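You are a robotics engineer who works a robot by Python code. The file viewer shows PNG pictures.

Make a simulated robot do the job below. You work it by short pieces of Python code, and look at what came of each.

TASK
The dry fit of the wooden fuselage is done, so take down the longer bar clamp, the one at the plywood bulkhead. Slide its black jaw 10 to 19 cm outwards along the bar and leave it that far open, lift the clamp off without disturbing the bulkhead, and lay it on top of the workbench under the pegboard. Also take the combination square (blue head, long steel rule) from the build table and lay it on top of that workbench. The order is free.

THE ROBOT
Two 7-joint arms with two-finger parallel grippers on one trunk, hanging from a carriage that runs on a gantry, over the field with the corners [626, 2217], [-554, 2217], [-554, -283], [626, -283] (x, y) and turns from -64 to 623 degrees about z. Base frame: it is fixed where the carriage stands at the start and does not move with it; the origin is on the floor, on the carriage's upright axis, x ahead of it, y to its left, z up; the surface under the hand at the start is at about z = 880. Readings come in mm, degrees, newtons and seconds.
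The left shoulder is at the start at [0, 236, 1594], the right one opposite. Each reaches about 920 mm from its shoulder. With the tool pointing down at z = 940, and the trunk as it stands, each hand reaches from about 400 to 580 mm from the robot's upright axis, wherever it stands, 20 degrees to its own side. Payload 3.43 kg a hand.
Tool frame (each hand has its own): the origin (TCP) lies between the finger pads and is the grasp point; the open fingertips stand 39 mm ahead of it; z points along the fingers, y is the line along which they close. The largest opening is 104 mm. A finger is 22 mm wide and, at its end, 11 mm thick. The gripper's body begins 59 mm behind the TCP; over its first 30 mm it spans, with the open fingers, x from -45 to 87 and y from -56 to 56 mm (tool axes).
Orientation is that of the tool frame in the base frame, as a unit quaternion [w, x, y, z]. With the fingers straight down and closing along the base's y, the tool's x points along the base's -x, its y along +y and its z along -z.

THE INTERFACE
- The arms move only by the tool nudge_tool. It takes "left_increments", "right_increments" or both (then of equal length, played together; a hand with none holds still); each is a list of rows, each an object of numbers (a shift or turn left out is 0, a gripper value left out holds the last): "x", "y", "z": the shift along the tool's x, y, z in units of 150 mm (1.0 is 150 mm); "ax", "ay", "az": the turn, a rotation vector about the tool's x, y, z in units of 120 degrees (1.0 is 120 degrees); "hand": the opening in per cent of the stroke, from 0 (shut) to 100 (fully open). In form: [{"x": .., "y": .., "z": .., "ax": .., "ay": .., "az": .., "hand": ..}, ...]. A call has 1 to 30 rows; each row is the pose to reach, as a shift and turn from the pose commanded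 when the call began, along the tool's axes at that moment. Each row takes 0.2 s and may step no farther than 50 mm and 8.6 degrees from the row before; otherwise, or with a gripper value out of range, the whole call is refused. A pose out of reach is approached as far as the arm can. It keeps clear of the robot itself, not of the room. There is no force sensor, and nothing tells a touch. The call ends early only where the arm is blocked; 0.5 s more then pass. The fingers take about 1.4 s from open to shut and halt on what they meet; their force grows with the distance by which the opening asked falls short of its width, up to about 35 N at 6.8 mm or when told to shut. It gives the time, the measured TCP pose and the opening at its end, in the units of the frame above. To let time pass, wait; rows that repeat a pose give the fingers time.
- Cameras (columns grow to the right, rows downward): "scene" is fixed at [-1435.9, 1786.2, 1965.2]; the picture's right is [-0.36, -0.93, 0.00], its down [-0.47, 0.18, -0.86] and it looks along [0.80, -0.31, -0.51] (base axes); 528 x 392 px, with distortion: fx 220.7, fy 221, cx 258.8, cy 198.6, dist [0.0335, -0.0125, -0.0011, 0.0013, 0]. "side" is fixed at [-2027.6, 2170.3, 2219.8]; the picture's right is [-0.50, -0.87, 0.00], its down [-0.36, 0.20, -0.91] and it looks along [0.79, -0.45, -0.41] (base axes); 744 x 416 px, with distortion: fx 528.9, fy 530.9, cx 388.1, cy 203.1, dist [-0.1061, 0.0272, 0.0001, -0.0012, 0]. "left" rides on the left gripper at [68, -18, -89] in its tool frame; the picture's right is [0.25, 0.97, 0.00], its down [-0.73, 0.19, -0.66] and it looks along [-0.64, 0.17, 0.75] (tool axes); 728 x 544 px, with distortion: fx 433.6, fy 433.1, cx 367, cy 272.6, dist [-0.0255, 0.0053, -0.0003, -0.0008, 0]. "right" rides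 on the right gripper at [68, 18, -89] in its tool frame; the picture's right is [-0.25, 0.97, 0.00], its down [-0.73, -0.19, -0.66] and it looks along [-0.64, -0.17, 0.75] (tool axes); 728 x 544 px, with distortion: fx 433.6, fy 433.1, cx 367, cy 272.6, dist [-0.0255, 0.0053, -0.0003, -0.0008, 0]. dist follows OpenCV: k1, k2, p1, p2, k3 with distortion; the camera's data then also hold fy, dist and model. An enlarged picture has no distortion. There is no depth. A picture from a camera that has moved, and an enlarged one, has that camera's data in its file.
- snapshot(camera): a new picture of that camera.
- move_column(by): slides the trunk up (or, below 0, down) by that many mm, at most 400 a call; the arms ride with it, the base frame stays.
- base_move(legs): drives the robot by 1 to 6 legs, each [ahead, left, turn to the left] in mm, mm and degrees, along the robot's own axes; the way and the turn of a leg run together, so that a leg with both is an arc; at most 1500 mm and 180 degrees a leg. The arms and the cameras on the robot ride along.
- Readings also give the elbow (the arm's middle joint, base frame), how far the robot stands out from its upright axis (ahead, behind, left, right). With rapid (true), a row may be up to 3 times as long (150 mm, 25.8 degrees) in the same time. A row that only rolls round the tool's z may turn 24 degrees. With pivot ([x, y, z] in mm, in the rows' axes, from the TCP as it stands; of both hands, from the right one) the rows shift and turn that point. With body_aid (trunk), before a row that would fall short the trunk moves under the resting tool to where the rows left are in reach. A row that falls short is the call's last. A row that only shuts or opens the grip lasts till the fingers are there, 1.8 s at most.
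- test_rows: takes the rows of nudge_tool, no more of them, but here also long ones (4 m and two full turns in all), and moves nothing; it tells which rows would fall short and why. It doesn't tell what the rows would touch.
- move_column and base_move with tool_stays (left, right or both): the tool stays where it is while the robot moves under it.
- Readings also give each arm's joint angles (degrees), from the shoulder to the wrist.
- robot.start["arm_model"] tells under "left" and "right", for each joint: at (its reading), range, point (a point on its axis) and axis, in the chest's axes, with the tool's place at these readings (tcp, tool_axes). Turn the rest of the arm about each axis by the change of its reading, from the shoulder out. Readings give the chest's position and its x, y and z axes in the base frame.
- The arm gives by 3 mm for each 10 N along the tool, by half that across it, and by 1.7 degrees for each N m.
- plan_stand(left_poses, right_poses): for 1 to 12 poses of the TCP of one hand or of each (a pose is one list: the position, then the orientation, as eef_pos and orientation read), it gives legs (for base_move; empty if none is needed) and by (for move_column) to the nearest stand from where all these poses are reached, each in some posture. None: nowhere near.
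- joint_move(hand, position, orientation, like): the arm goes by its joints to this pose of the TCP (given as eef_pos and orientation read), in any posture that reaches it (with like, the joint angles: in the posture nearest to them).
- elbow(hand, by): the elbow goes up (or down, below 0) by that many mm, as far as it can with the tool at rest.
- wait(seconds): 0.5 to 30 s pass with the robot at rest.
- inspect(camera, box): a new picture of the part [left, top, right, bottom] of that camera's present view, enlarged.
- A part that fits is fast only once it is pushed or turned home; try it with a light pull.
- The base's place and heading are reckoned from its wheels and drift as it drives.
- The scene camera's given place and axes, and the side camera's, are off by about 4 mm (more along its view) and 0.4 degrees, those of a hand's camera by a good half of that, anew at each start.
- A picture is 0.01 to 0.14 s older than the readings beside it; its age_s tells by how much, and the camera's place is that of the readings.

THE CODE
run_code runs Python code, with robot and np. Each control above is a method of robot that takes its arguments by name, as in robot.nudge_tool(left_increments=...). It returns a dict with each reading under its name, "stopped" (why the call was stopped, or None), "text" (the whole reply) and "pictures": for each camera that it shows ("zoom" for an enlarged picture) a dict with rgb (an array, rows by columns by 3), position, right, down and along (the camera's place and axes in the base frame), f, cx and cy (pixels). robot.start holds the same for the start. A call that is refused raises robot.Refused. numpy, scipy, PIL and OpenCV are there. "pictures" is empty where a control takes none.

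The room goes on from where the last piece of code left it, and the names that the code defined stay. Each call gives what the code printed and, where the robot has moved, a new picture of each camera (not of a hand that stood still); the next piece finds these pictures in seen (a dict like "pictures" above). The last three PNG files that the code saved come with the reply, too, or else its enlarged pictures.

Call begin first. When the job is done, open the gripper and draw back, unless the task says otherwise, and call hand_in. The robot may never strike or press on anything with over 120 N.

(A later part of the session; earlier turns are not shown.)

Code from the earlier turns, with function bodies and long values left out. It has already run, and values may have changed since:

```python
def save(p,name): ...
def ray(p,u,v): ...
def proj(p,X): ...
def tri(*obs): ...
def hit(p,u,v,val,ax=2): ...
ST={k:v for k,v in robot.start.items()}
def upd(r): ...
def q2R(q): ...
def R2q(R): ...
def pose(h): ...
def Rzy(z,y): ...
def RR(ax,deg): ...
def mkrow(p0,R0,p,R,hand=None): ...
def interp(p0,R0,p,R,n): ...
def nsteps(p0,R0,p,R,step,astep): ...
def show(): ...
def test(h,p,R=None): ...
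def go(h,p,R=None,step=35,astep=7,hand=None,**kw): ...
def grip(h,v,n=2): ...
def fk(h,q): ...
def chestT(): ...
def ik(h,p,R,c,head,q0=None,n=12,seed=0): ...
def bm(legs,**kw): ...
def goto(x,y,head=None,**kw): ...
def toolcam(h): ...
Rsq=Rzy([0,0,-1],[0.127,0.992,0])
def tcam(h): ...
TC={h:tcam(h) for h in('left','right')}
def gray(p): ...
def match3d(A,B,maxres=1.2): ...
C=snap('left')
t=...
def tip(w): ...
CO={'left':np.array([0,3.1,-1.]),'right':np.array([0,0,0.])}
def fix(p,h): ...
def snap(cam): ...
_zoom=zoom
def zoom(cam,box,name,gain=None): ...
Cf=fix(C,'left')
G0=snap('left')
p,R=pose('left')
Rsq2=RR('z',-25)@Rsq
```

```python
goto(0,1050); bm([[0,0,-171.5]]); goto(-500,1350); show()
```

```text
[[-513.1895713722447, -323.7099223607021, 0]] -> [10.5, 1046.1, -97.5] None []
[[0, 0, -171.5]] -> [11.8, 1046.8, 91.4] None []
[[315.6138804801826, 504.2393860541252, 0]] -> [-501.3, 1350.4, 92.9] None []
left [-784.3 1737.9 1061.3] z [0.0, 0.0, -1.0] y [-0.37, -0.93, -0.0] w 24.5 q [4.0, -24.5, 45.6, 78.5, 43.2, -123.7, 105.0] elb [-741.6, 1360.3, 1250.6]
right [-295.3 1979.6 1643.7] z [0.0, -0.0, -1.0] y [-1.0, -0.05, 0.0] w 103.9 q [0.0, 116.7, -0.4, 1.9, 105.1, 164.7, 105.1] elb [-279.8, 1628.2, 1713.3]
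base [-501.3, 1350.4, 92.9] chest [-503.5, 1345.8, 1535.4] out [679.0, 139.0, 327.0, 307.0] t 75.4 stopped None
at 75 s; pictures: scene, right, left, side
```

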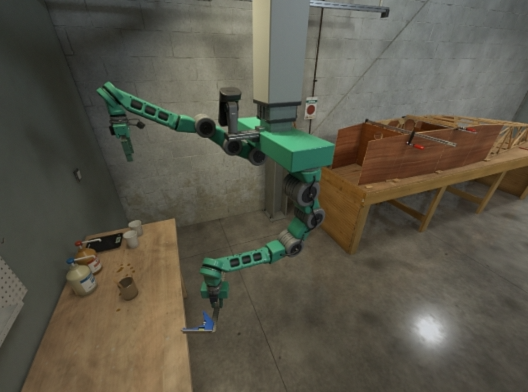

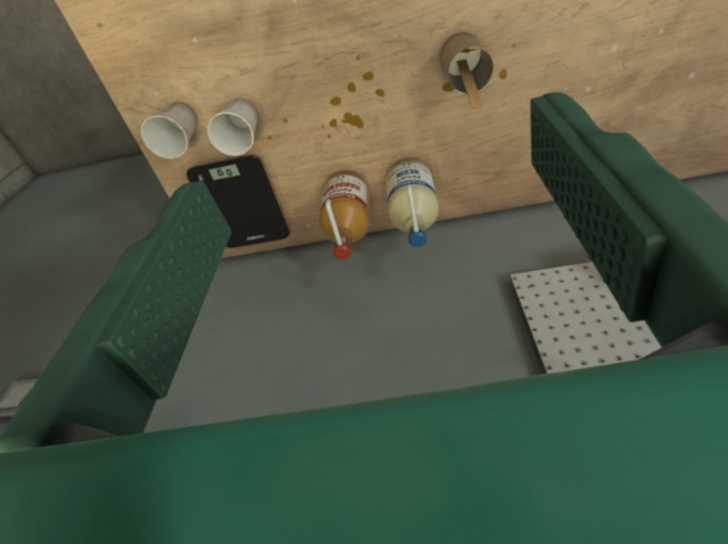

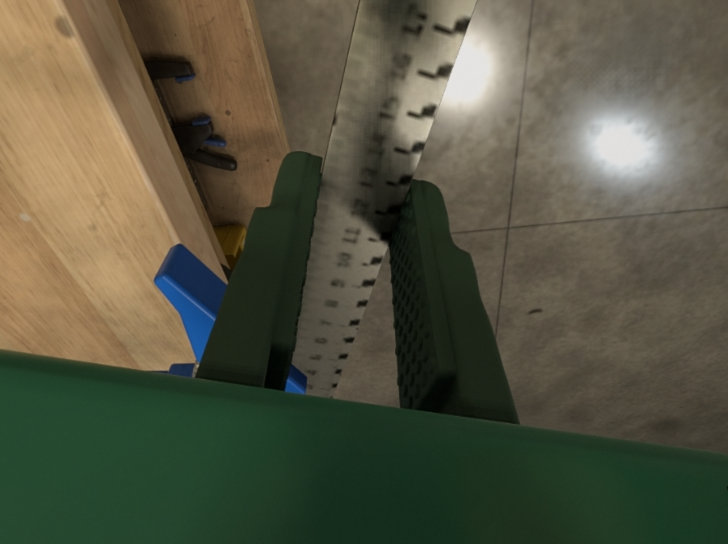

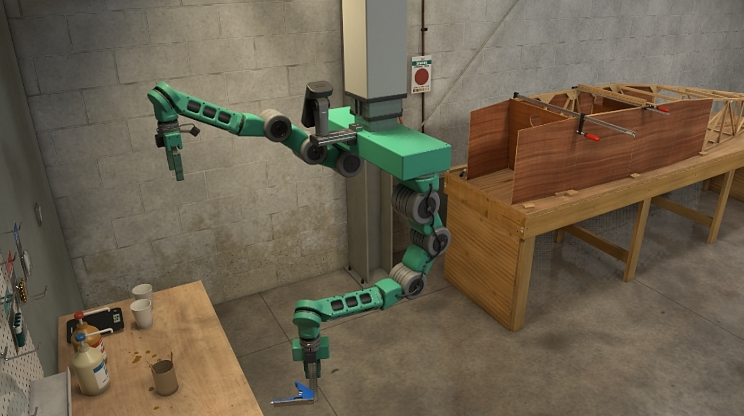

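```python
Q1=snap('right')
p,R=pose('right'); R2=RR('z',70)@R
test('right',p+[-150,-30,-40],R2)
go('right',p+[-150,-30,-40],R2); show()
Q2=snap('right')
M=match3d(Q1,Q2,4); print(M)
```

```text
xes; with body_aid the robot looks for a place from which the rows are in reach)
left [-784.7 1738.1 1061.3] z [0.0, 0.0, -1.0] y [-0.37, -0.93, -0.0] w 24.5 q [4.0, -24.4, 45.5, 78.4, 43.2, -123.6, 104.9] elb [-740.3, 1359.5, 1252.3]
right [-296.9 1979.  1642.1] z [0.0, -0.0, -1.0] y [-1.0, -0.06, 0.0] w 103.9 q [-0.2, 118.0, -1.7, 1.2, 107.6, 161.9, 107.1] elb [-279.6, 1628.2, 1714.9]
base [-501.5, 1350.6, 92.9] chest [-501.9, 1346.2, 1535.0] out [681.0, 139.0, 327.0, 307.0] t 76.0 stopped None
[[ -354.9  1908.   1789.3    11.5    27.5     1. ]
 [ -159.3  1957.   1576.     15.8   160.6     1. ]
 [-1017.8  1765.4  2545.7    16.2   104.3     0.9]
 [ -261.8  1915.9  1669.8    18.7    58.      1. ]
 [ -366.6  1906.5  1806.3    22.     31.4     1. ]
 [  164.9  2046.1  1214.7    22.9   142.5     1. ]
 [ -150.   1948.7  1548.3    23.4   117.8     1. ]
 [ -150.   1948.7  1548.3    23.4   117.8     1. ]
 [ -139.3  1933.7  1513.3    26.4    64.      0.9]
 [ -556.4  1829.   1992.6    29.9   162.2     0.9]
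 [ -863.3  1741.7  2357.5    37.8   142.4     0.5]
 [ -654.   1791.1  2107.2    40.5   162.5     0.6]
 [ -331.8  1906.7  1759.7    45.8    68.4     1. ]
 [ -328.7  1897.1  1745.6    60.1   349.3     0.6]
 [ -409.5  1900.7  1880.6    62.1    29.2     1. ]
 [ -330.8  1905.6  1759.     65.1    86.3     1. ]
 [ -223.7  1983.8  1673.7    75.4   393.2     0.1]
 [ -384.3  1871.7  1810.     77.4   221.5     0.7]
 [ -311.1  1910.1  1731.8   105.6   278.9     0.9]
 [ -325.7  1897.4  1746.9   122.    319.7     0.5]
 [ -292.7  1927.9  1715.9   125.    358.4     0.6]
 [ -319.6  1902.7  1741.4   126.5   311.4     0.5]
 [ -350.   1871.2  1767.1   142.2   364.9     0.4]
 [ -327.4  1896.   1751.7   143.5   282.      0.5]
 [ -348.8  1871.6  1765.5   144.1   371.6     0.4]
 [ -317.4  1904.5  1740.2   145.    285.4     0.5]
 [ -319.7  1900.8  1741.4   155.4   335.2     0.8]
 [ -291.   1927.6  1707.9   156.8   264.8     0.3]
 [ -336.9  1882.5  1758.1   157.6   355.7     0.3]
 [ -368.1  1877.9  1827.9   158.7   143.7     1. ]
 [ -307.3  1912.4  1725.7   170.2   157.      1. ]
 [ -304.   1916.1  1723.1   171.9   232.2     0.4]
 [ -349.1  1888.7  1802.    172.1   128.      1. ]
 [ -299.7  1919.7  1716.7   174.    228.6     0.3]
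 [ -285.3  1932.1  1695.5   174.    228.6     0.2]
 [ -322.7  1898.8  1749.    177.3   266.9     0.4]
 [ -298.3  1922.   1714.6   180.3   242.6     0.1]
 [ -350.1  1887.3  1806.7   180.7   127.5     0.9]
 [ -303.2  1916.7  1720.5   188.2   203.7     0.4]
 [ -317.5  1903.4  1743.5   204.5   221.1     1. ]
 [ -303.1  1918.1  1718.9   204.7   208.5     0.1]
 [ -291.1  1930.2  1694.5   212.6   201.1     0.7]
 [ -305.2  1916.8  1719.7   231.    179.9     0.4]
 [ -309.2  1911.2  1728.    235.5   105.5     1. ]
 [ -308.9  1911.7  1725.9   290.6    58.6     0.8]
 [ -311.   1909.6  1732.5   328.4   238.      1. ]
 [ -311.3  1907.8  1736.5   334.2   170.      1. ]
 [ -307.8  1926.6  1709.8   375.9   244.6     1. ]
 [ -313.9  1885.5  1742.5   398.4   476.8     0.7]
 [ -310.3  1912.4  1727.1   399.7   153.4     1. ]
 [ -310.7  1910.2  1731.6   496.8   208.7     1. ]
 [ -312.4  1918.8  1725.7   516.9   371.1     0.9]
 [ -314.1  1921.9  1721.7   526.3   296.8     0.6]
 [ -310.7  1911.3  1729.7   526.6   106.3     0.8]
 [ -306.4  1898.3  1744.1   531.9   272.8     0.9]
 [ -293.3  1880.5  1787.1   537.5   153.4     0.2]
 [ -310.8  1910.4  1731.2   538.1   189.9     1. ]
 [ -293.1  1881.1  1785.9   541.8   153.2     0.2]
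 [ -294.4  1882.   1780.7   546.5   166.4     0.4]
 [ -278.4  1787.9  1813.7   548.7   371.6     0.9]
 [ -293.8  1882.   1779.6   549.1   170.      0.2]
 [ -293.8  1882.   1779.6   549.1   170.      0.2]
 [ -318.3  1921.7  1710.7   549.7   141.2     1. ]
 [ -301.5  1862.5  1749.1   552.4   497.9     0.6]
 [ -307.5  1899.5  1740.7   552.6   341.5     0.7]
 [ -298.3  1888.5  1767.5   554.    176.9     0.7]
 [ -303.8  1890.6  1747.2   555.5   339.3     0.5]
 [ -318.3  1930.1  1711.5   559.2   276.3     0.9]
 [ -287.6  1839.   1784.1   564.2   348.4     1. ]
 [ -343.2  2011.6  1660.2   566.1   358.      0.9]
 [ -284.4  1825.9  1789.2   566.4   365.3     0.9]
 [ -296.   1884.5  1766.9   576.2   213.5     0.5]
 [ -304.1  1891.6  1746.4   576.2   343.2     0.7]
 [ -256.3  1757.4  1842.6   577.6   349.9     1. ]
 [ -381.2  2070.2  1577.3   577.9   284.      1. ]
 [ -303.1  1891.8  1748.    580.4   319.5     0.4]
 [ -318.8  1929.3  1714.9   581.3   288.7     0.4]
 [ -334.6  1976.9  1686.1   583.5   363.      1. ]
 [ -299.7  1893.6  1757.9   584.9   182.7     0.7]
 [ -308.3  1906.1  1736.6   587.9   224.7     1. ]
 [ -251.   1760.9  1846.6   588.6   335.      1. ]
 [ -303.4  1892.7  1746.2   588.6   335.      0.4]
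 [ -217.3  1663.3  1900.    592.7   362.7     0.8]
 [ -303.1  1897.6  1746.9   596.1   227.3     1. ]
 [ -308.1  1904.1  1736.6   598.    324.4     1. ]
 [ -341.6  1979.1  1677.7   604.2   328.6     1. ]
 [ -226.3  1720.   1878.1   605.2   332.6     1. ]
 [ -225.3  1717.7  1871.4   612.    345.5     1. ]
 [ -302.8  1893.3  1745.3   612.6   340.4     0.5]
 [ -286.6  1870.8  1776.9   614.4   242.2     0.8]
 [ -297.1  1886.9  1756.6   614.9   266.3     0.5]
 [ -321.9  1936.4  1713.8   619.2   358.4     0.8]
 [ -301.1  1895.8  1750.1   619.5   226.2     0.7]
 [ -291.4  1879.3  1764.5   622.8   263.8     0.1]
 [ -308.2  1904.6  1736.2   629.4   342.9     0.9]
 [ -376.9  1954.3  1602.6   638.3    43.5     1. ]
 [ -364.2  2013.5  1657.6   642.7   344.2     1. ]
 [ -320.2  1919.1  1715.5   653.3   129.3     1. ]
 [ -268.7  1884.5  1806.1   664.3    39.8     1. ]
 [ -240.3  1847.   1846.9   665.6   127.2     1. ]
 [ -254.8  1877.5  1829.8   668.     33.6     1. ]
 [ -253.2  1868.4  1828.7   668.9    78.9     1. ]
 [ -244.   1850.2  1837.8   671.5   132.4     1. ]
 [ -312.1  1911.3  1729.5   673.7   121.1     1. ]
 [ -162.2  1779.4  1966.5   673.9   129.1     1. ]
 [ -162.2  1779.4  1966.5   673.9   129.1     1. ]
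 [ -223.4  1840.2  1872.6   674.2   105.2     1. ]
 [ -320.5  1917.6  1715.8   674.4    91.3     1. ]
 [ -232.6  1855.3  1859.8   677.     75.9     1. ]
 [ -450.3  2018.   1507.5   677.4    98.      0.9]
 [ -244.9  1854.7  1833.9   680.2   122.3     1. ]
 [ -307.3  1906.9  1737.    682.    152.6     1. ]
 [ -300.6  1904.5  1748.7   682.6    32.3     1. ]
 [ -299.5  1903.3  1750.    687.     49.5     1. ]
 [ -136.5  1770.3  1993.5   690.7   117.4     1. ]
 [  -99.1  1761.5  2059.    691.     84.4     1. ]
 [  -99.1  1761.5  2059.    691.     84.4     1. ]
 [ -328.6  1924.6  1705.5   695.3   122.1     1. ]
 [  -33.5  1655.6  2121.6   697.2   159.2     0.9]
 [ -249.4  1858.6  1819.8   699.    135.1     1. ]
 [ -253.3  1876.6  1820.9   700.1    48.      1. ]
 [ -253.3  1876.6  1820.9   700.1    48.      1. ]
 [  -19.8  1687.4  2154.9   701.4   112.3     0.9]
 [  -89.5  1728.8  2045.8   702.9   131.4     1. ]
 [ -250.2  1864.9  1819.7   703.6   106.8     1. ]
 [  -87.6  1799.6  2082.2   703.7    17.1     0.9]
 [ -184.4  1794.9  1904.5   704.    162.5     1. ]
 [ -205.7  1857.1  1895.7   704.8    21.1     1. ]
 [  -42.4  1722.1  2124.2   705.5    92.4     0.9]
 [ -224.8  1860.3  1862.4   705.6    49.1     1. ]
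 [  -68.4  1687.3  2059.4   706.    166.6     1. ]
 [ -336.4  1928.7  1694.8   707.5   101.      1. ]
 [ -202.1  1843.   1893.8   707.7    64.      1. ]
 [  -40.2  1670.2  2098.3   708.3   157.9     0.9]
 [    0.   1665.4  2166.2   709.4   125.1     0.9]
 [  -54.6  1756.4  2113.    709.5    58.4     0.9]
 [ -115.1  1787.4  2019.9   710.2    68.8     0.9]
 [ -297.9  1903.1  1751.2   710.9    38.7     1. ]
 [   75.9  1628.8  2278.1   711.9   105.9     0.8]
 [  -36.   1745.9  2136.8   712.4    59.      0.9]
 [ -108.3  1804.2  2037.1   712.9    31.      0.9]
 [ -173.6  1801.6  1918.2   716.    130.6     1. ]
 [  -10.   1757.2  2178.8   718.4    27.7     0.9]
 [  128.3  1589.7  2334.9   718.9   111.      0.8]
 [ -106.   1800.8  2030.6   721.2    38.6     1. ]
 [   -9.1  1694.2  2142.9   722.5   107.9     0.9]
 [  -44.2  1753.3  2110.4   723.7    60.7     0.9]]
at 76 s; pictures: scene, side
```

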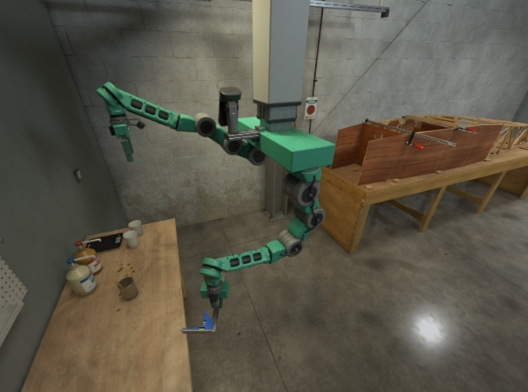

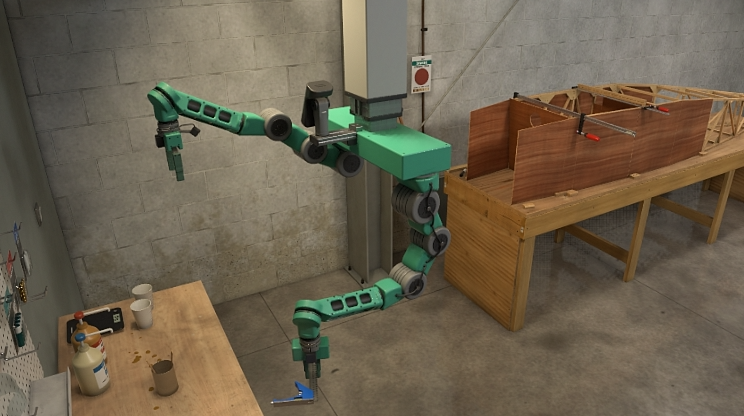

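```python
def extra(r): return [l for l in r['text'].split('\n') if not l.startswith(('left_','right_','time','trunk travel','robot x','stands','chest','at '))]
def go(h,p,R=None,step=35,astep=7,hand=None,**kw):
    p0,R0=pose(h); R=R0 if R is None else R
    n=nsteps(p0,R0,p,R,step,astep); path=interp(p0,R0,p,R,n)
    while path:
        p0,R0=pose(h); ch,path=path[:30],path[30:]
        r=upd(robot.nudge_tool(**{h+'_increments':[mkrow(p0,R0,a,b,hand) for a,b in ch]},**kw))
        if r['stopped'] or extra(r):
            print('!!',r['stopped'],extra(r))
            raise RuntimeError('short')
    return r
p,R=pose('right')
test('right',p+[0,0,-250],R)
test('right',p+[-100,-30,-280],RR('z',70)@R)
test('right',p+[-150,-30,-40],RR('z',70)@R)
```

```text
right hand would fall short: row 1 (row 1: the arm would meet the robot's body; short by 249.0 mm and 0.0 degrees; another posture of the arm reaches the last pose; with body_aid the robot looks for a place from which the rows are in reach)
right hand would fall short: row 1 (row 1: joint 4, 6 at its end (1 is at the shoulder); short by 298.0 mm and 70.0 degrees; another posture of the arm reaches the last pose; with body_aid the robot looks for a place from which the rows are in reach)
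right hand would fall short: row 1 (row 1: the arm would meet the robot's body; short by 157.0 mm and 69.0 degrees; no clear posture reaches the last pose from here; it does with the tool turned by [14.0, -4.0, 0.0] degrees about the base axes; with body_aid the robot looks for a place from which the rows are in reach)
at 76 s; pictures: scene, side
```

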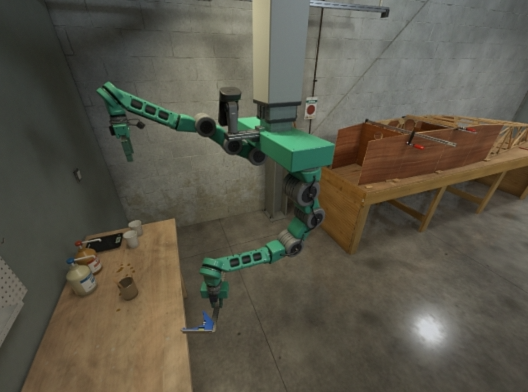

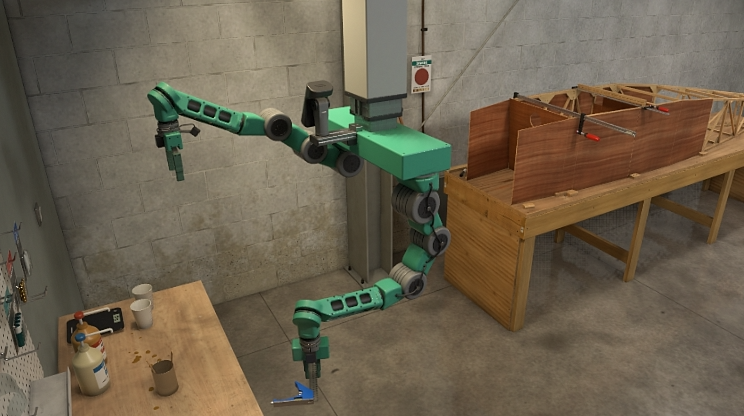

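```python
RA=Rzy([0,0,-1],[0,1,0]); RB=Rzy([0,0,-1],[0,-1,0])
c=[170,220,1620]
for h,px in(('right',-20),('left',400)):
    for nm,R in(('A',RA),('B',RB)):
        for q,pts in ik(h,[px,-410,1410],R,c,-98,n=10):
            o=ik(h,[px,-480,1250],RR('x',-80)@R,c,-98,q0=q,n=1)
            print(h,nm,q,'elbow',pts[3],'| lay',o[0][0] if o else None)
```

```text
right A [-11.8  57.5  13.6  41.2 120.5 147.1  34.3] elbow [ -43.8  -48.1 1516.4] | lay [-12.8  12.1  18.7  56.6 144.8  10.1 120.6]
right A [ -11.8   57.5   13.6   41.2   59.5 -147.1  -26.8] elbow [ -43.8  -48.1 1516.4] | lay [-12.8  12.1  18.7  56.6 -30.1 -10.1 -54.3]
right B [ -11.8   57.5   13.6   41.2   59.5 -147.1  153.2] elbow [ -43.8  -48.1 1516.4] | lay [-12.8  12.1  18.7  56.6 -30.1 -10.1 125.7]
left A [   7.7   29.9   47.7   40.2   73.4 -163.   163.7] elbow [ 402.1  -59.5 1481.9] | lay [  7.6  -3.9  23.5  71.2   0.8 -12.6  95.5]
left B [  7.7  29.9  47.7  40.2 106.6 163.   17. ] elbow [ 402.1  -59.4 1481.9] | lay [  7.5 -18.7  63.6  36.9 163.    2.  106. ]
left B [   7.7   29.9   47.7   40.2   73.4 -163.   -16.3] elbow [ 402.1  -59.5 1481.9] | lay [  7.6  -3.9  23.5  71.2   0.8 -12.6 -84.5]
at 76 s; pictures: none, as the robot has not moved
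```

```python
Rt=RR('z',170)@RA; pt=[-330,1970,1340]
sol=ik('right',pt,Rt,ST['chest position'],93,n=10)
for q,_ in sol: print(q)
q=[s for s,_ in sol if s[5]>0][0]
r=upd(robot.joint_move(hand='right',position=pt,orientation=R2q(Rt),like=[float(x) for x in q])); print(extra(r)); show()
Q2=snap('right')
```

```text
[ -2.9  37.4  41.3  39.1 106.6 163.   32.6]
[  -2.9   37.4   41.3   39.1   73.4 -163.    -0.7]
[]
left [-784.8 1738.  1061.3] z [0.0, 0.0, -1.0] y [-0.37, -0.93, -0.0] w 24.5 q [4.0, -30.8, 58.9, 71.5, 43.2, -123.7, 105.0] elb [-740.1, 1363.6, 1247.4]
right [-331.1 1968.9 1339.6] z [0.0, 0.0, -1.0] y [-0.17, -0.99, -0.0] w 103.9 q [-3.3, 37.3, 53.7, 24.5, 114.0, 154.7, 40.0] elb [-294.2, 1616.3, 1427.5]
base [-501.6, 1350.6, 92.9] chest [-502.5, 1346.3, 1514.2] out [682.0, 158.0, 327.0, 311.0] t 79.6 stopped None
at 80 s; pictures: scene, right, side
```

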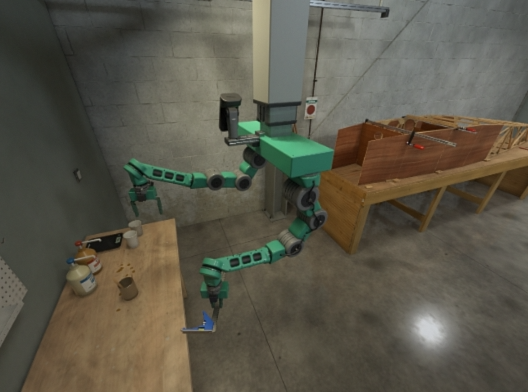

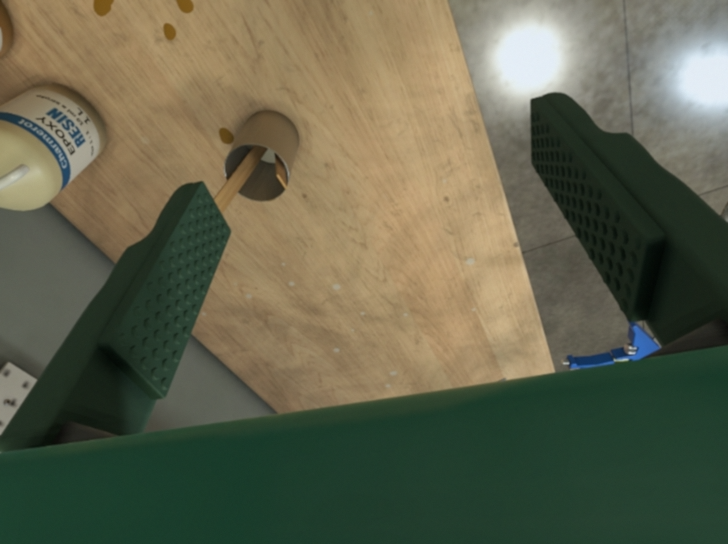

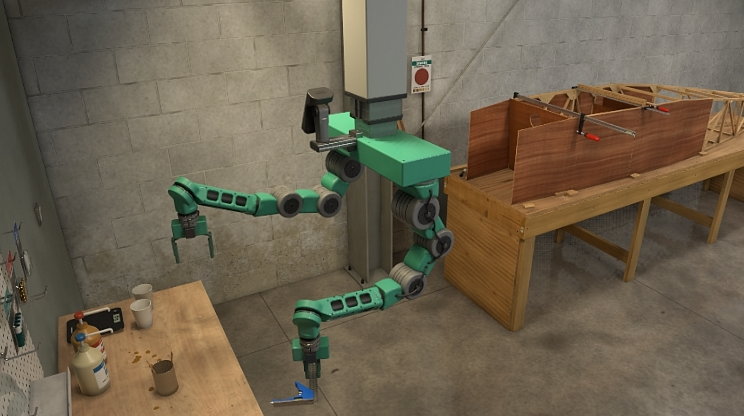

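```python
CO['right']=np.array([0,0.5,-3.5])
Q2=snap('right')
p,R=pose('right'); go('right',p+[-60,50,-110],R); Q3=snap('right')
M=match3d(Q2,Q3,2); t=M[(M[:,2]>800)&(M[:,2]<920)&(M[:,1]>1900)]; print(len(t),np.percentile(t[:,2],[10,25,50,75,90]))
R3=RR('y',30)@R
go('right',p+[-160,30,-60],R3); Q4=snap('right'); show()
```

```text
!! None ["right joints allow a turn about the tool's z of: [110.0, -240.0]"]
Traceback (most recent call last):
  File "code27", line 4, in <module>
    p,R=pose('right'); go('right',p+[-60,50,-110],R); Q3=snap('right')
                       ~~^^^^^^^^^^^^^^^^^^^^^^^^^^^
  File "code24", line 11, in go
    raise RuntimeError('short')
RuntimeError: short
at 81 s; pictures: scene, right, side
```

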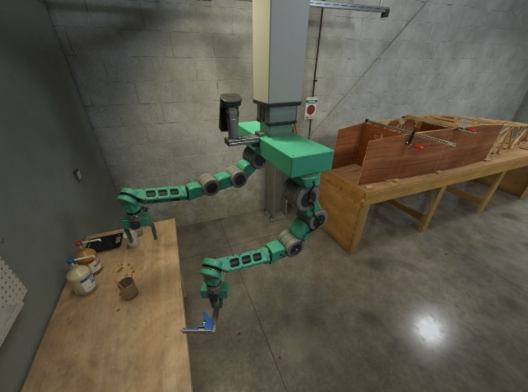

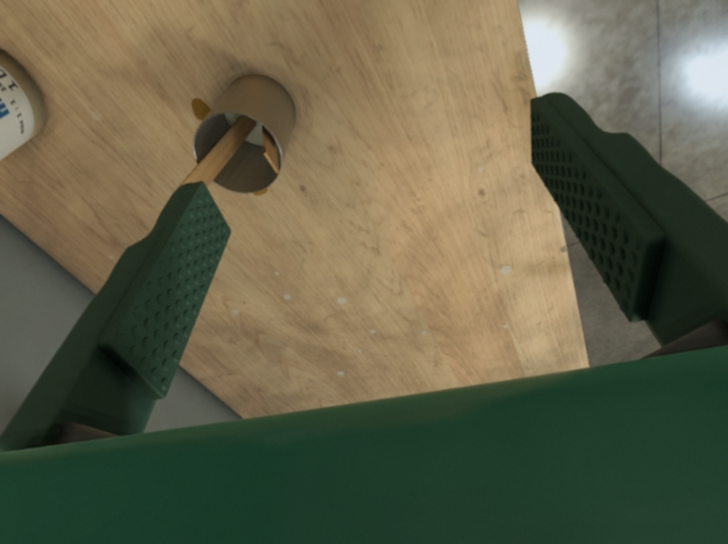

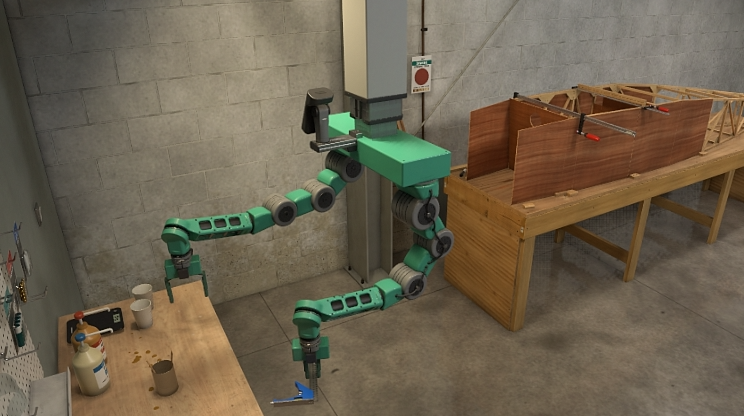

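```python
def extra(r): return [l for l in r['text'].split('\n') if not l.startswith(('left_','right_','time','trunk travel','robot x','stands','chest','at ')) and 'joints allow a turn' not in l]
Q3=snap('right')
M=match3d(Q2,Q3,2); t=M[(M[:,2]>800)&(M[:,2]<920)&(M[:,1]>1900)]; print(len(t),np.percentile(t[:,2],[10,25,50,75,90]))
R3=RR('y',30)@R
go('right',p+[-190,30,-60],R3); Q4=snap('right'); show()
```

```text
666 [834.5 849.7 858.2 883.6 908.9]
!! None ['right hand out of reach, approached as far as the arm can: row 5 (row 5: joint 5 at its end (1 is at the shoulder); short by 6.0 mm and 1.0 degrees)']
Traceback (most recent call last):
  File "code28", line 6, in <module>
    go('right',p+[-190,30,-60],R3); Q4=snap('right'); show()
    ~~^^^^^^^^^^^^^^^^^^^^^^^^^^^^
  File "code24", line 11, in go
    raise RuntimeError('short')
RuntimeError: short
at 82 s; pictures: scene, right, side
```

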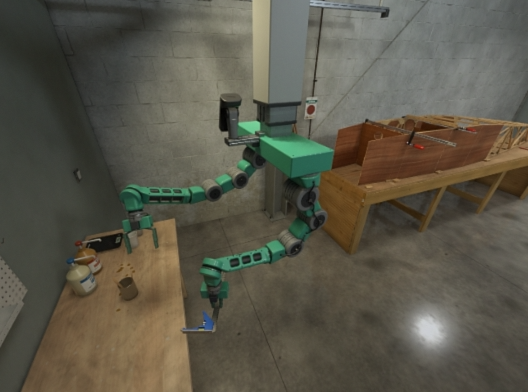

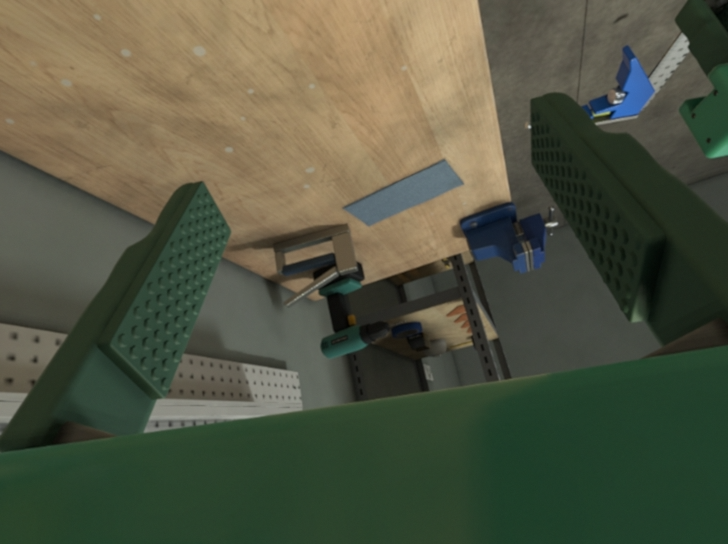

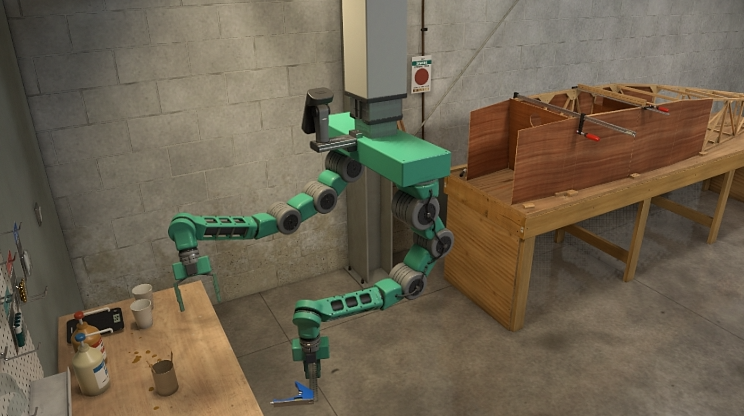

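```python
Q4=snap('right'); show()
for nm,uv in [('sand1',(343,208)),('sand2',(445,159)),('sand3',(464,184)),('sand4',(369,225)),('vice',(461,220)),('saw',(275,246)),('saw2',(347,226)),('edge',(478,0)),('edge',(510,200)),('back',(0,150)),('back',(150,222))]:
    print(nm,hit(Q4,*uv,858))
print('peg',hit(Q4,298,372,2530,1),hit(Q4,0,323,2530,1), hit(Q1,511,274,2530,1))
print('cup',hit(Q3,258,110,858),hit(Q2,270,135,858), 'edge',hit(Q3,518,0,858),hit(Q3,589,366,858))
print(tri((Q2,470,261),(Q3,505,270)),tri((Q2,335,284),(Q3,342,300),(Q4,199,51)))
```

```text
left [-784.7 1738.1 1061.3] z [0.0, 0.0, -1.0] y [-0.37, -0.93, -0.0] w 24.5 q [4.0, -30.8, 59.0, 71.6, 43.3, -123.9, 105.1] elb [-740.1, 1363.6, 1247.4]
right [-515.4 2002.1 1278.1] z [-0.48, 0.01, -0.88] y [-0.15, -0.99, 0.08] w 103.9 q [-10.1, 52.3, 12.8, 43.6, 165.0, 124.3, 76.5] elb [-330.3, 1640.2, 1379.2]
base [-501.5, 1350.6, 92.9] chest [-502.5, 1347.2, 1513.8] out [722.0, 158.0, 327.0, 318.0] t 82.5 stopped None
sand1 [-1167.   2227.5   858. ]
sand2 [-1135.9  1997.3   858. ]
sand3 [-1251.4  1980.1   858. ]
sand4 [-1275.9  2210.8   858. ]
vice [-1415.6  2016.1   858. ]
saw [-1213.6  2425.6   858. ]
saw2 [-1244.3  2253.2   858. ]
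edge [-836.2 1890.2  858. ]
edge [-1400.7  1893.1   858. ]
back [-706.1 2543.3  858. ]
back [-964.8 2543.4  858. ]
peg [-1429.9  2530.   1110.4] [-726.1 2530.  1109.1] [-473.5 2530.  1080.6]
cup [-435.  2167.9  858. ] [-436.4 2164.8  858. ] edge [-448.6 1890.6  858. ] [-1057.5  1891.7   858. ]
(array([-778.9, 1976.5,  849.1]), [1.4, 1.4]) (array([-710.7, 2204.4,  876.3]), [3.0, 1.9, 1.1])
at 82 s; pictures: none, as the robot has not moved
```

```python
go('right',[-331,1980,1280],R)
go('right',[-20,1870,1290],RR('z',-20)@R)
Rput=Rzy([0,0,-1],[0,-1,0])
go('left',[-830,1850,1070],Rput,step=15,astep=3)
goto(-545,1700); show()
```

```text
[[351.1533362934918, 25.767118774708457, 0]] -> [-541.2, 1687.7, 92.9] None []
left [-871.1 2192.3 1073. ] z [0.0, 0.0, -1.0] y [0.0, -1.0, 0.0] w 24.5 q [7.3, 1.5, 43.2, 52.1, 40.6, -119.4, 120.5] elb [-804.7, 1818.2, 1283.2]
right [ -60.  2214.6 1290.5] z [0.01, -0.0, -1.0] y [-0.49, -0.87, -0.0] w 103.9 q [28.4, 17.1, 62.7, 34.4, 116.6, 151.4, 30.5] elb [-218.6, 1892.8, 1385.4]
base [-541.2, 1687.7, 92.9] chest [-544.0, 1688.4, 1530.9] out [580.0, 96.0, 365.0, 581.0] t 91.4 stopped None
at 91 s; pictures: scene, right, left, side
```

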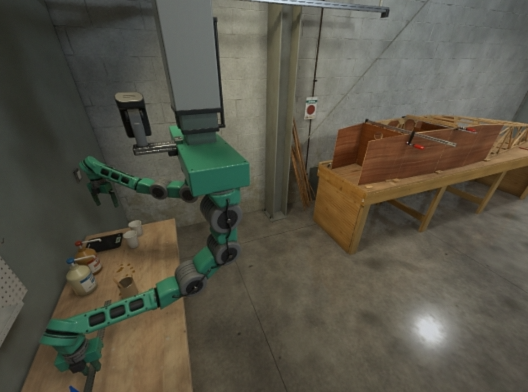

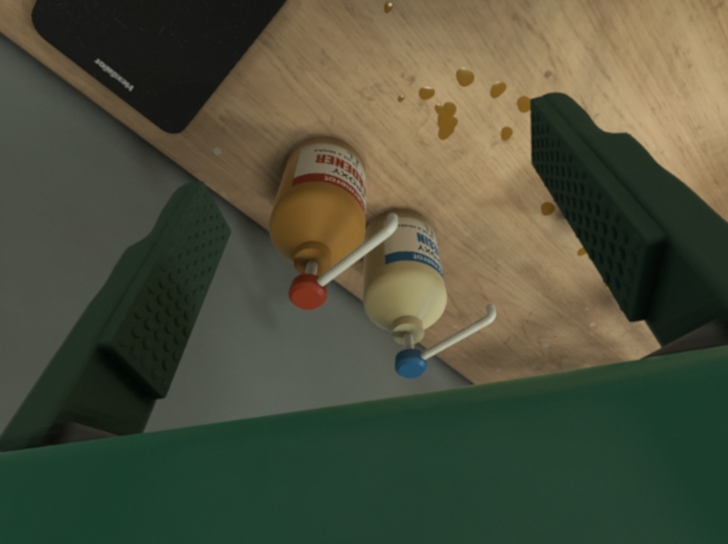

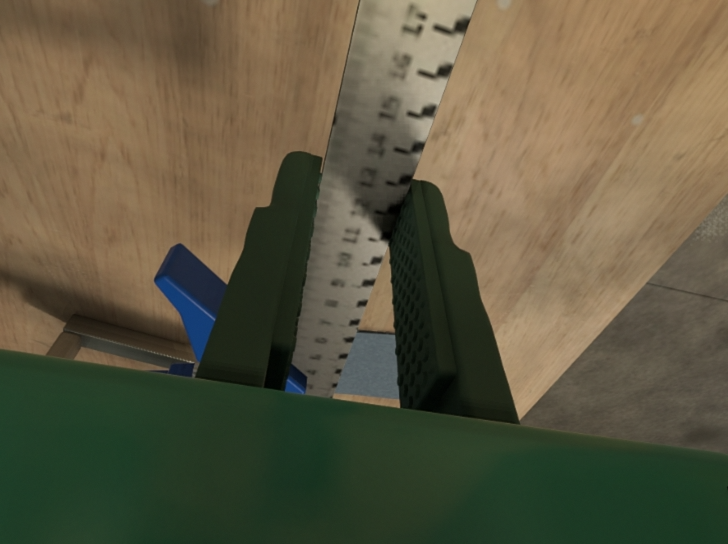

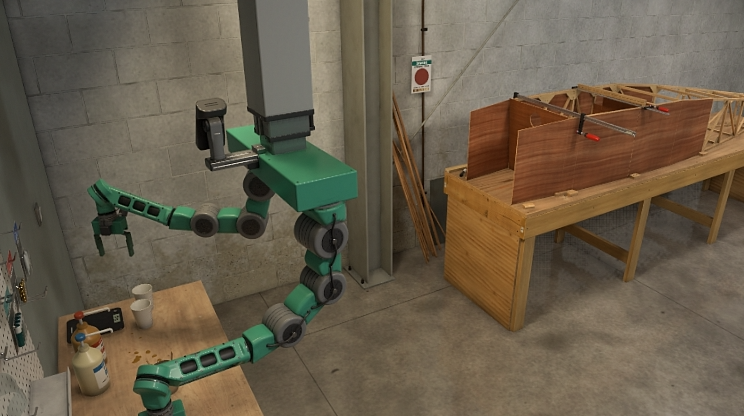

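```python
go('left',[-890,2170,960],Rput,step=15); A=snap('left')
go('left',[-890,2240,960],Rput,step=15); B=snap('left')
M=match3d(A,B,1.5); t=M[(M[:,2]>800)&(M[:,2]<900)&(M[:,1]>1900)]; print(len(t),np.percentile(t[:,2],[10,25,50,75,90]))
show(); test('left',[-890,2240,880],Rput)
```

```text
145 [877.2 877.9 878.8 879.4 879.9]
left [-888.5 2237.6  960.9] z [0.0, -0.0, -1.0] y [-0.0, -1.0, 0.0] w 24.5 q [8.3, 26.5, 19.8, 30.0, 27.0, -91.1, 105.9] elb [-821.0, 1887.6, 1301.5]
right [ -59.3 2216.2 1289. ] z [0.01, -0.0, -1.0] y [-0.49, -0.87, -0.0] w 103.9 q [28.4, 17.1, 62.7, 34.4, 116.6, 151.4, 30.5] elb [-217.3, 1890.9, 1383.2]
base [-541.2, 1688.2, 92.9] chest [-544.0, 1688.6, 1530.9] out [622.0, 96.0, 377.0, 581.0] t 95.0 stopped None
left hand would fall short: row 1 (row 1: the arm is stretched; short by 22.0 mm and 0.0 degrees; the last pose is in reach with the trunk moved by -150.0 mm; with body_aid the robot looks for a place from which the rows are in reach)
at 95 s; pictures: scene, left, side
```

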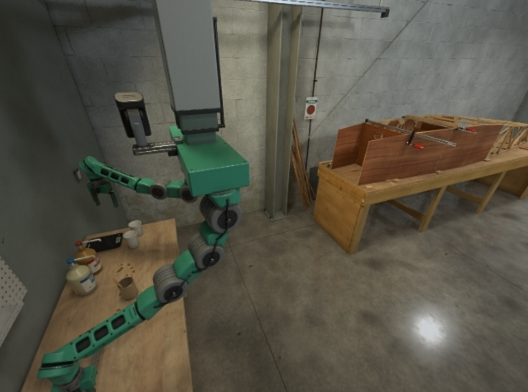

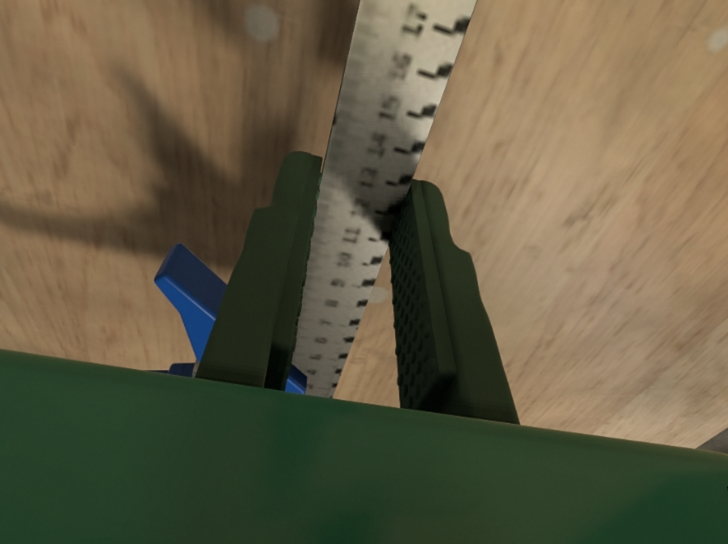

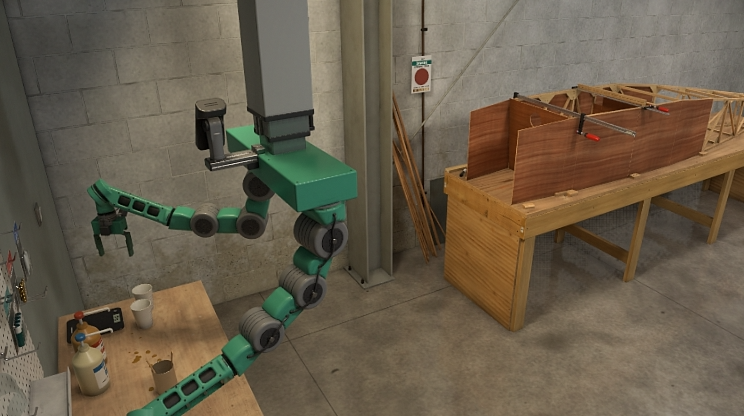

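```python
r=upd(robot.move_column(by=-50,tool_stays='left'))
go('left',[-890,2240,925],Rput,step=10); go('left',[-890,2240,912],Rput,step=4); A=snap('left'); save(A,'a.png')
go('left',[-890,2240,907.5],Rput,step=2); show()
```

```text
left [-890.1 2239.6  908. ] z [-0.0, 0.0, -1.0] y [0.0, -1.0, -0.0] w 24.5 q [8.3, 28.9, 15.4, 31.2, 26.5, -89.7, 105.3] elb [-821.4, 1889.0, 1256.2]
right [ -59.1 2215.8 1240.8] z [0.01, -0.0, -1.0] y [-0.49, -0.87, -0.0] w 103.9 q [28.4, 17.2, 60.8, 36.3, 116.3, 151.8, 30.2] elb [-216.0, 1895.7, 1334.9]
base [-541.2, 1688.2, 92.9] chest [-543.2, 1689.6, 1485.7] out [624.0, 96.0, 377.0, 582.0] t 100.6 stopped None
at 101 s; pictures: scene, right, left, side, a.png
```

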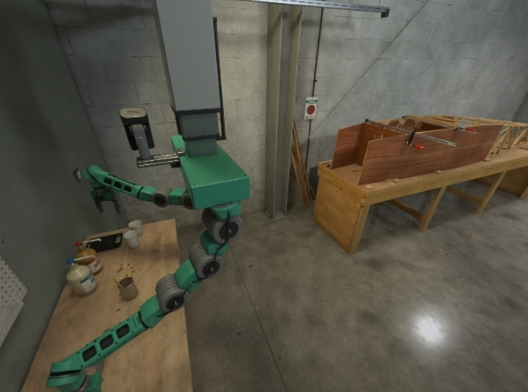

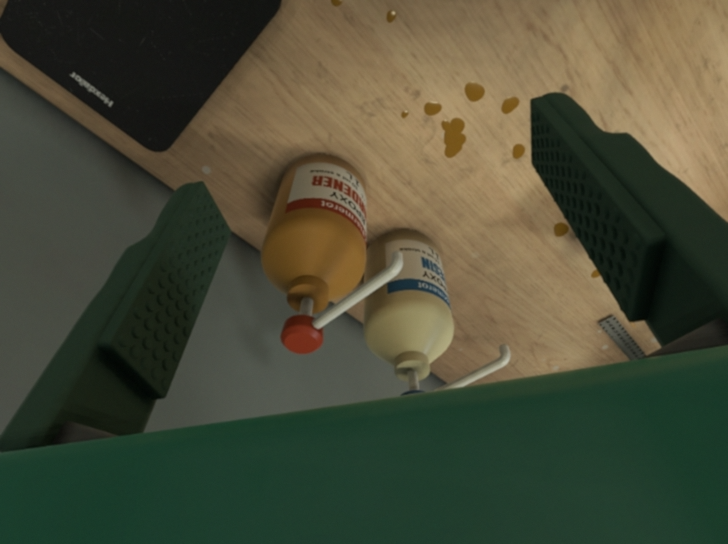

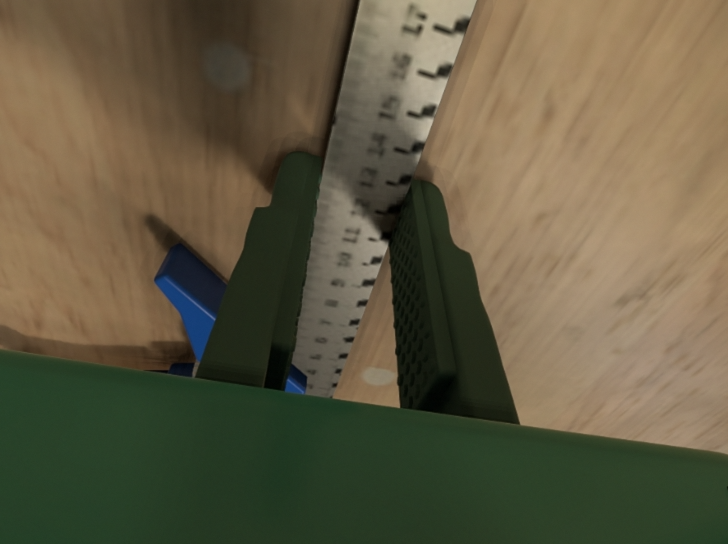

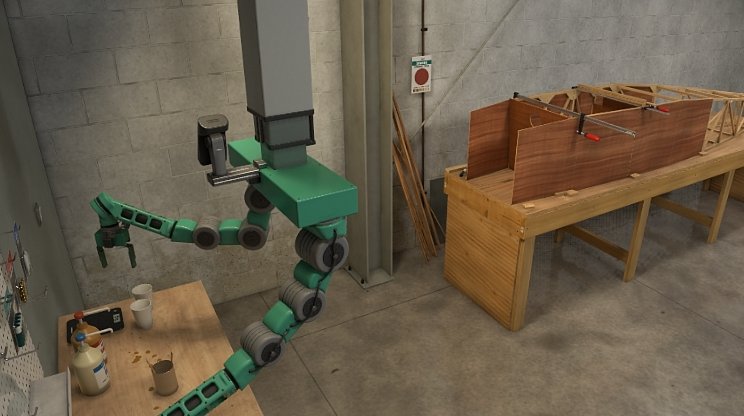

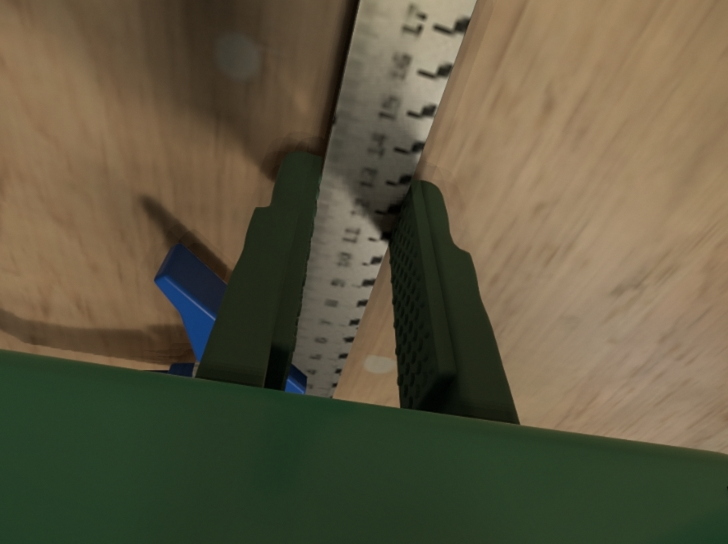

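```python
p,R=pose('left'); go('left',p+[0,0,-2],R); show()
grip('left',33); A=snap('left'); save(A,'a.png')
p,R=pose('left'); go('left',p+[0,0,40],R,step=10); go('left',[-860,2200,1100],R,hand=100); show()
```

```text
left [-889.4 2239.2  906.9] z [-0.0, 0.0, -1.0] y [-0.0, -1.0, -0.0] w 24.5 q [8.3, 28.9, 15.3, 31.1, 26.2, -89.3, 105.2] elb [-821.4, 1889.0, 1256.2]
right [ -59.1 2215.7 1240.8] z [0.01, -0.0, -1.0] y [-0.49, -0.87, -0.0] w 103.9 q [28.4, 17.3, 60.8, 36.3, 116.3, 151.8, 30.2] elb [-216.0, 1895.7, 1334.9]
base [-541.2, 1688.2, 92.9] chest [-543.2, 1689.6, 1485.7] out [624.0, 96.0, 377.0, 582.0] t 101.0 stopped None
left [-858.5 2199.4 1098.9] z [-0.0, 0.01, -1.0] y [-0.0, -1.0, -0.01] w 103.6 q [5.8, 0.7, 52.2, 51.7, 47.7, -131.4, 129.0] elb [-800.3, 1828.8, 1255.2]
right [ -59.2 2216.  1240.8] z [0.01, 0.0, -1.0] y [-0.49, -0.87, -0.0] w 103.9 q [28.4, 17.3, 60.8, 36.3, 116.3, 151.8, 30.2] elb [-216.0, 1895.7, 1334.9]
base [-541.2, 1688.2, 92.9] chest [-543.3, 1689.8, 1485.6] out [592.0, 96.0, 352.0, 581.0] t 105.3 stopped None
at 105 s; pictures: scene, left, side, a.png
```

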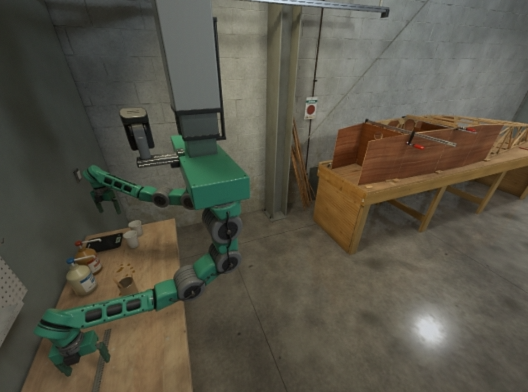

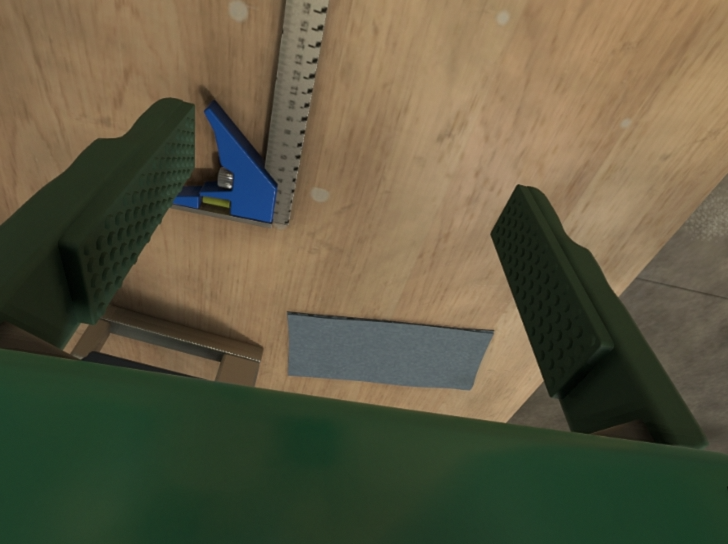

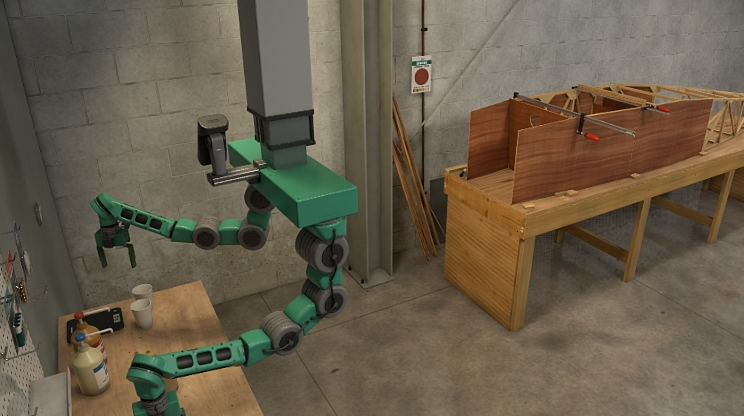

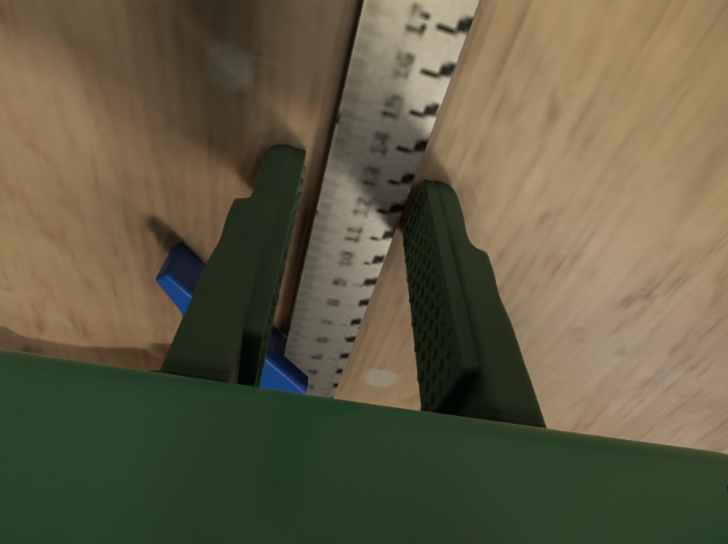

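```python
Q5=snap('left')
print([hit(Q5,*uv,880) for uv in[(288,312),(493,330),(290,223),(728,170),(510,420)]])
r=upd(robot.move_column(by=100))
goto(0,1050); bm([[0,0,-92]]); bm([[0,0,float(-90-ST['robot x, y, heading'][2])]])
r=upd(robot.move_column(by=float(-ST['trunk travel left (down, up)'][1]*-1-2))); show(); print(ST['trunk travel left (down, up)'])
for d in(600,630,660,680):
    for z in (1400,1480,1530):
        o=ik('left',[236,-d,z],RB,[0,0,1622],-90,q0=[0,50,20,40,60,-147,-20],n=1)
        print(d,z,(o[0][0],o[0][1][3]) if o else None)
```

```text
[array([-1124.8,  2213.7,   880. ]), array([-1096.7,  1998.5,   880. ]), array([-1014. ,  2226.7,   880. ]), array([-875.7, 1900.4,  880. ]), array([-1259.1,  1896.3,   880. ])]
[[-664.763592924465, -508.2185017511231, 0]] -> [9.2, 1041.4, 93.0] None []
[[0, 0, -92]] -> [6.4, 1045.4, -0.7] None []
[[0, 0, -89.3]] -> [6.0, 1043.3, -89.3] None []
left [ 305.1  521.8 1244.3] z [0.0, -0.0, -1.0] y [0.04, 1.0, -0.0] w 103.6 q [5.7, 0.2, 54.8, 49.8, 48.1, -131.8, 129.4] elb [265.3, 892.7, 1396.6]
right [-492.8  532.4 1385.2] z [-0.01, -0.0, -1.0] y [0.52, 0.86, -0.0] w 103.9 q [28.3, 17.4, 63.4, 33.6, 116.4, 151.7, 30.3] elb [-326.3, 847.8, 1479.3]
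base [6.0, 1043.3, -89.2] chest [7.7, 1043.3, 1621.1] out [593.0, 96.0, 352.0, 581.0] t 121.2 stopped None
[-638.0, 2.0]
600 1400 (array([   0. ,   31.3,   41.5,   45. ,   73.4, -163. ,  -16.6]), array([ 236. , -249.4, 1471.9]))
600 1480 (array([   0. ,   36. ,   62.4,   19.5,   73.4, -163. ,  -16.6]), array([ 236. , -249.5, 1551.9]))
600 1530 (array([   0. ,   44.6,   67.3,    6. ,   73.4, -163. ,  -16.6]), array([ 236. , -249.5, 1601.9]))
630 1400 (array([   0. ,   46.4,   17.7,   53.5,   72.5, -162. ,  -17.6]), array([ 236. , -278.8, 1473.4]))
630 1480 (array([   0. ,   47.1,   43.8,   27. ,   73.4, -163. ,  -16.6]), array([ 236. , -279.5, 1551.9]))
630 1530 (array([   0. ,   54.2,   49.4,   14.3,   73.4, -163. ,  -16.6]), array([ 236. , -279.5, 1601.9]))
660 1400 (array([   0. ,   55.1,   14.2,   42.9,   59.2, -146.8,  -30.8]), array([ 236. , -297.1, 1507.2]))
660 1480 (array([   0. ,   62.6,   15.9,   39.4,   73.4, -163. ,  -16.6]), array([ 236. , -309.4, 1551.9]))
660 1530 (array([   0. ,   67.2,   24.6,   26. ,   73.4, -163. ,  -16.6]), array([ 236. , -309.5, 1601.9]))
680 1400 (array([   0. ,   62.6,   11.1,   33.6,   51.7, -136.9,  -38.3]), array([ 236. , -309.3, 1538.3]))
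680 1480 (array([   0. ,   71.1,   10.4,   31.4,   60.5, -148.4,  -29.5]), array([ 236. , -318.4, 1582.7]))
680 1530 (array([   0. ,   79. ,    8.8,   26.7,   63.9, -152.4,  -26.1]), array([ 236. , -321.7, 1622.6]))
at 121 s; pictures: scene, right, left, side
```

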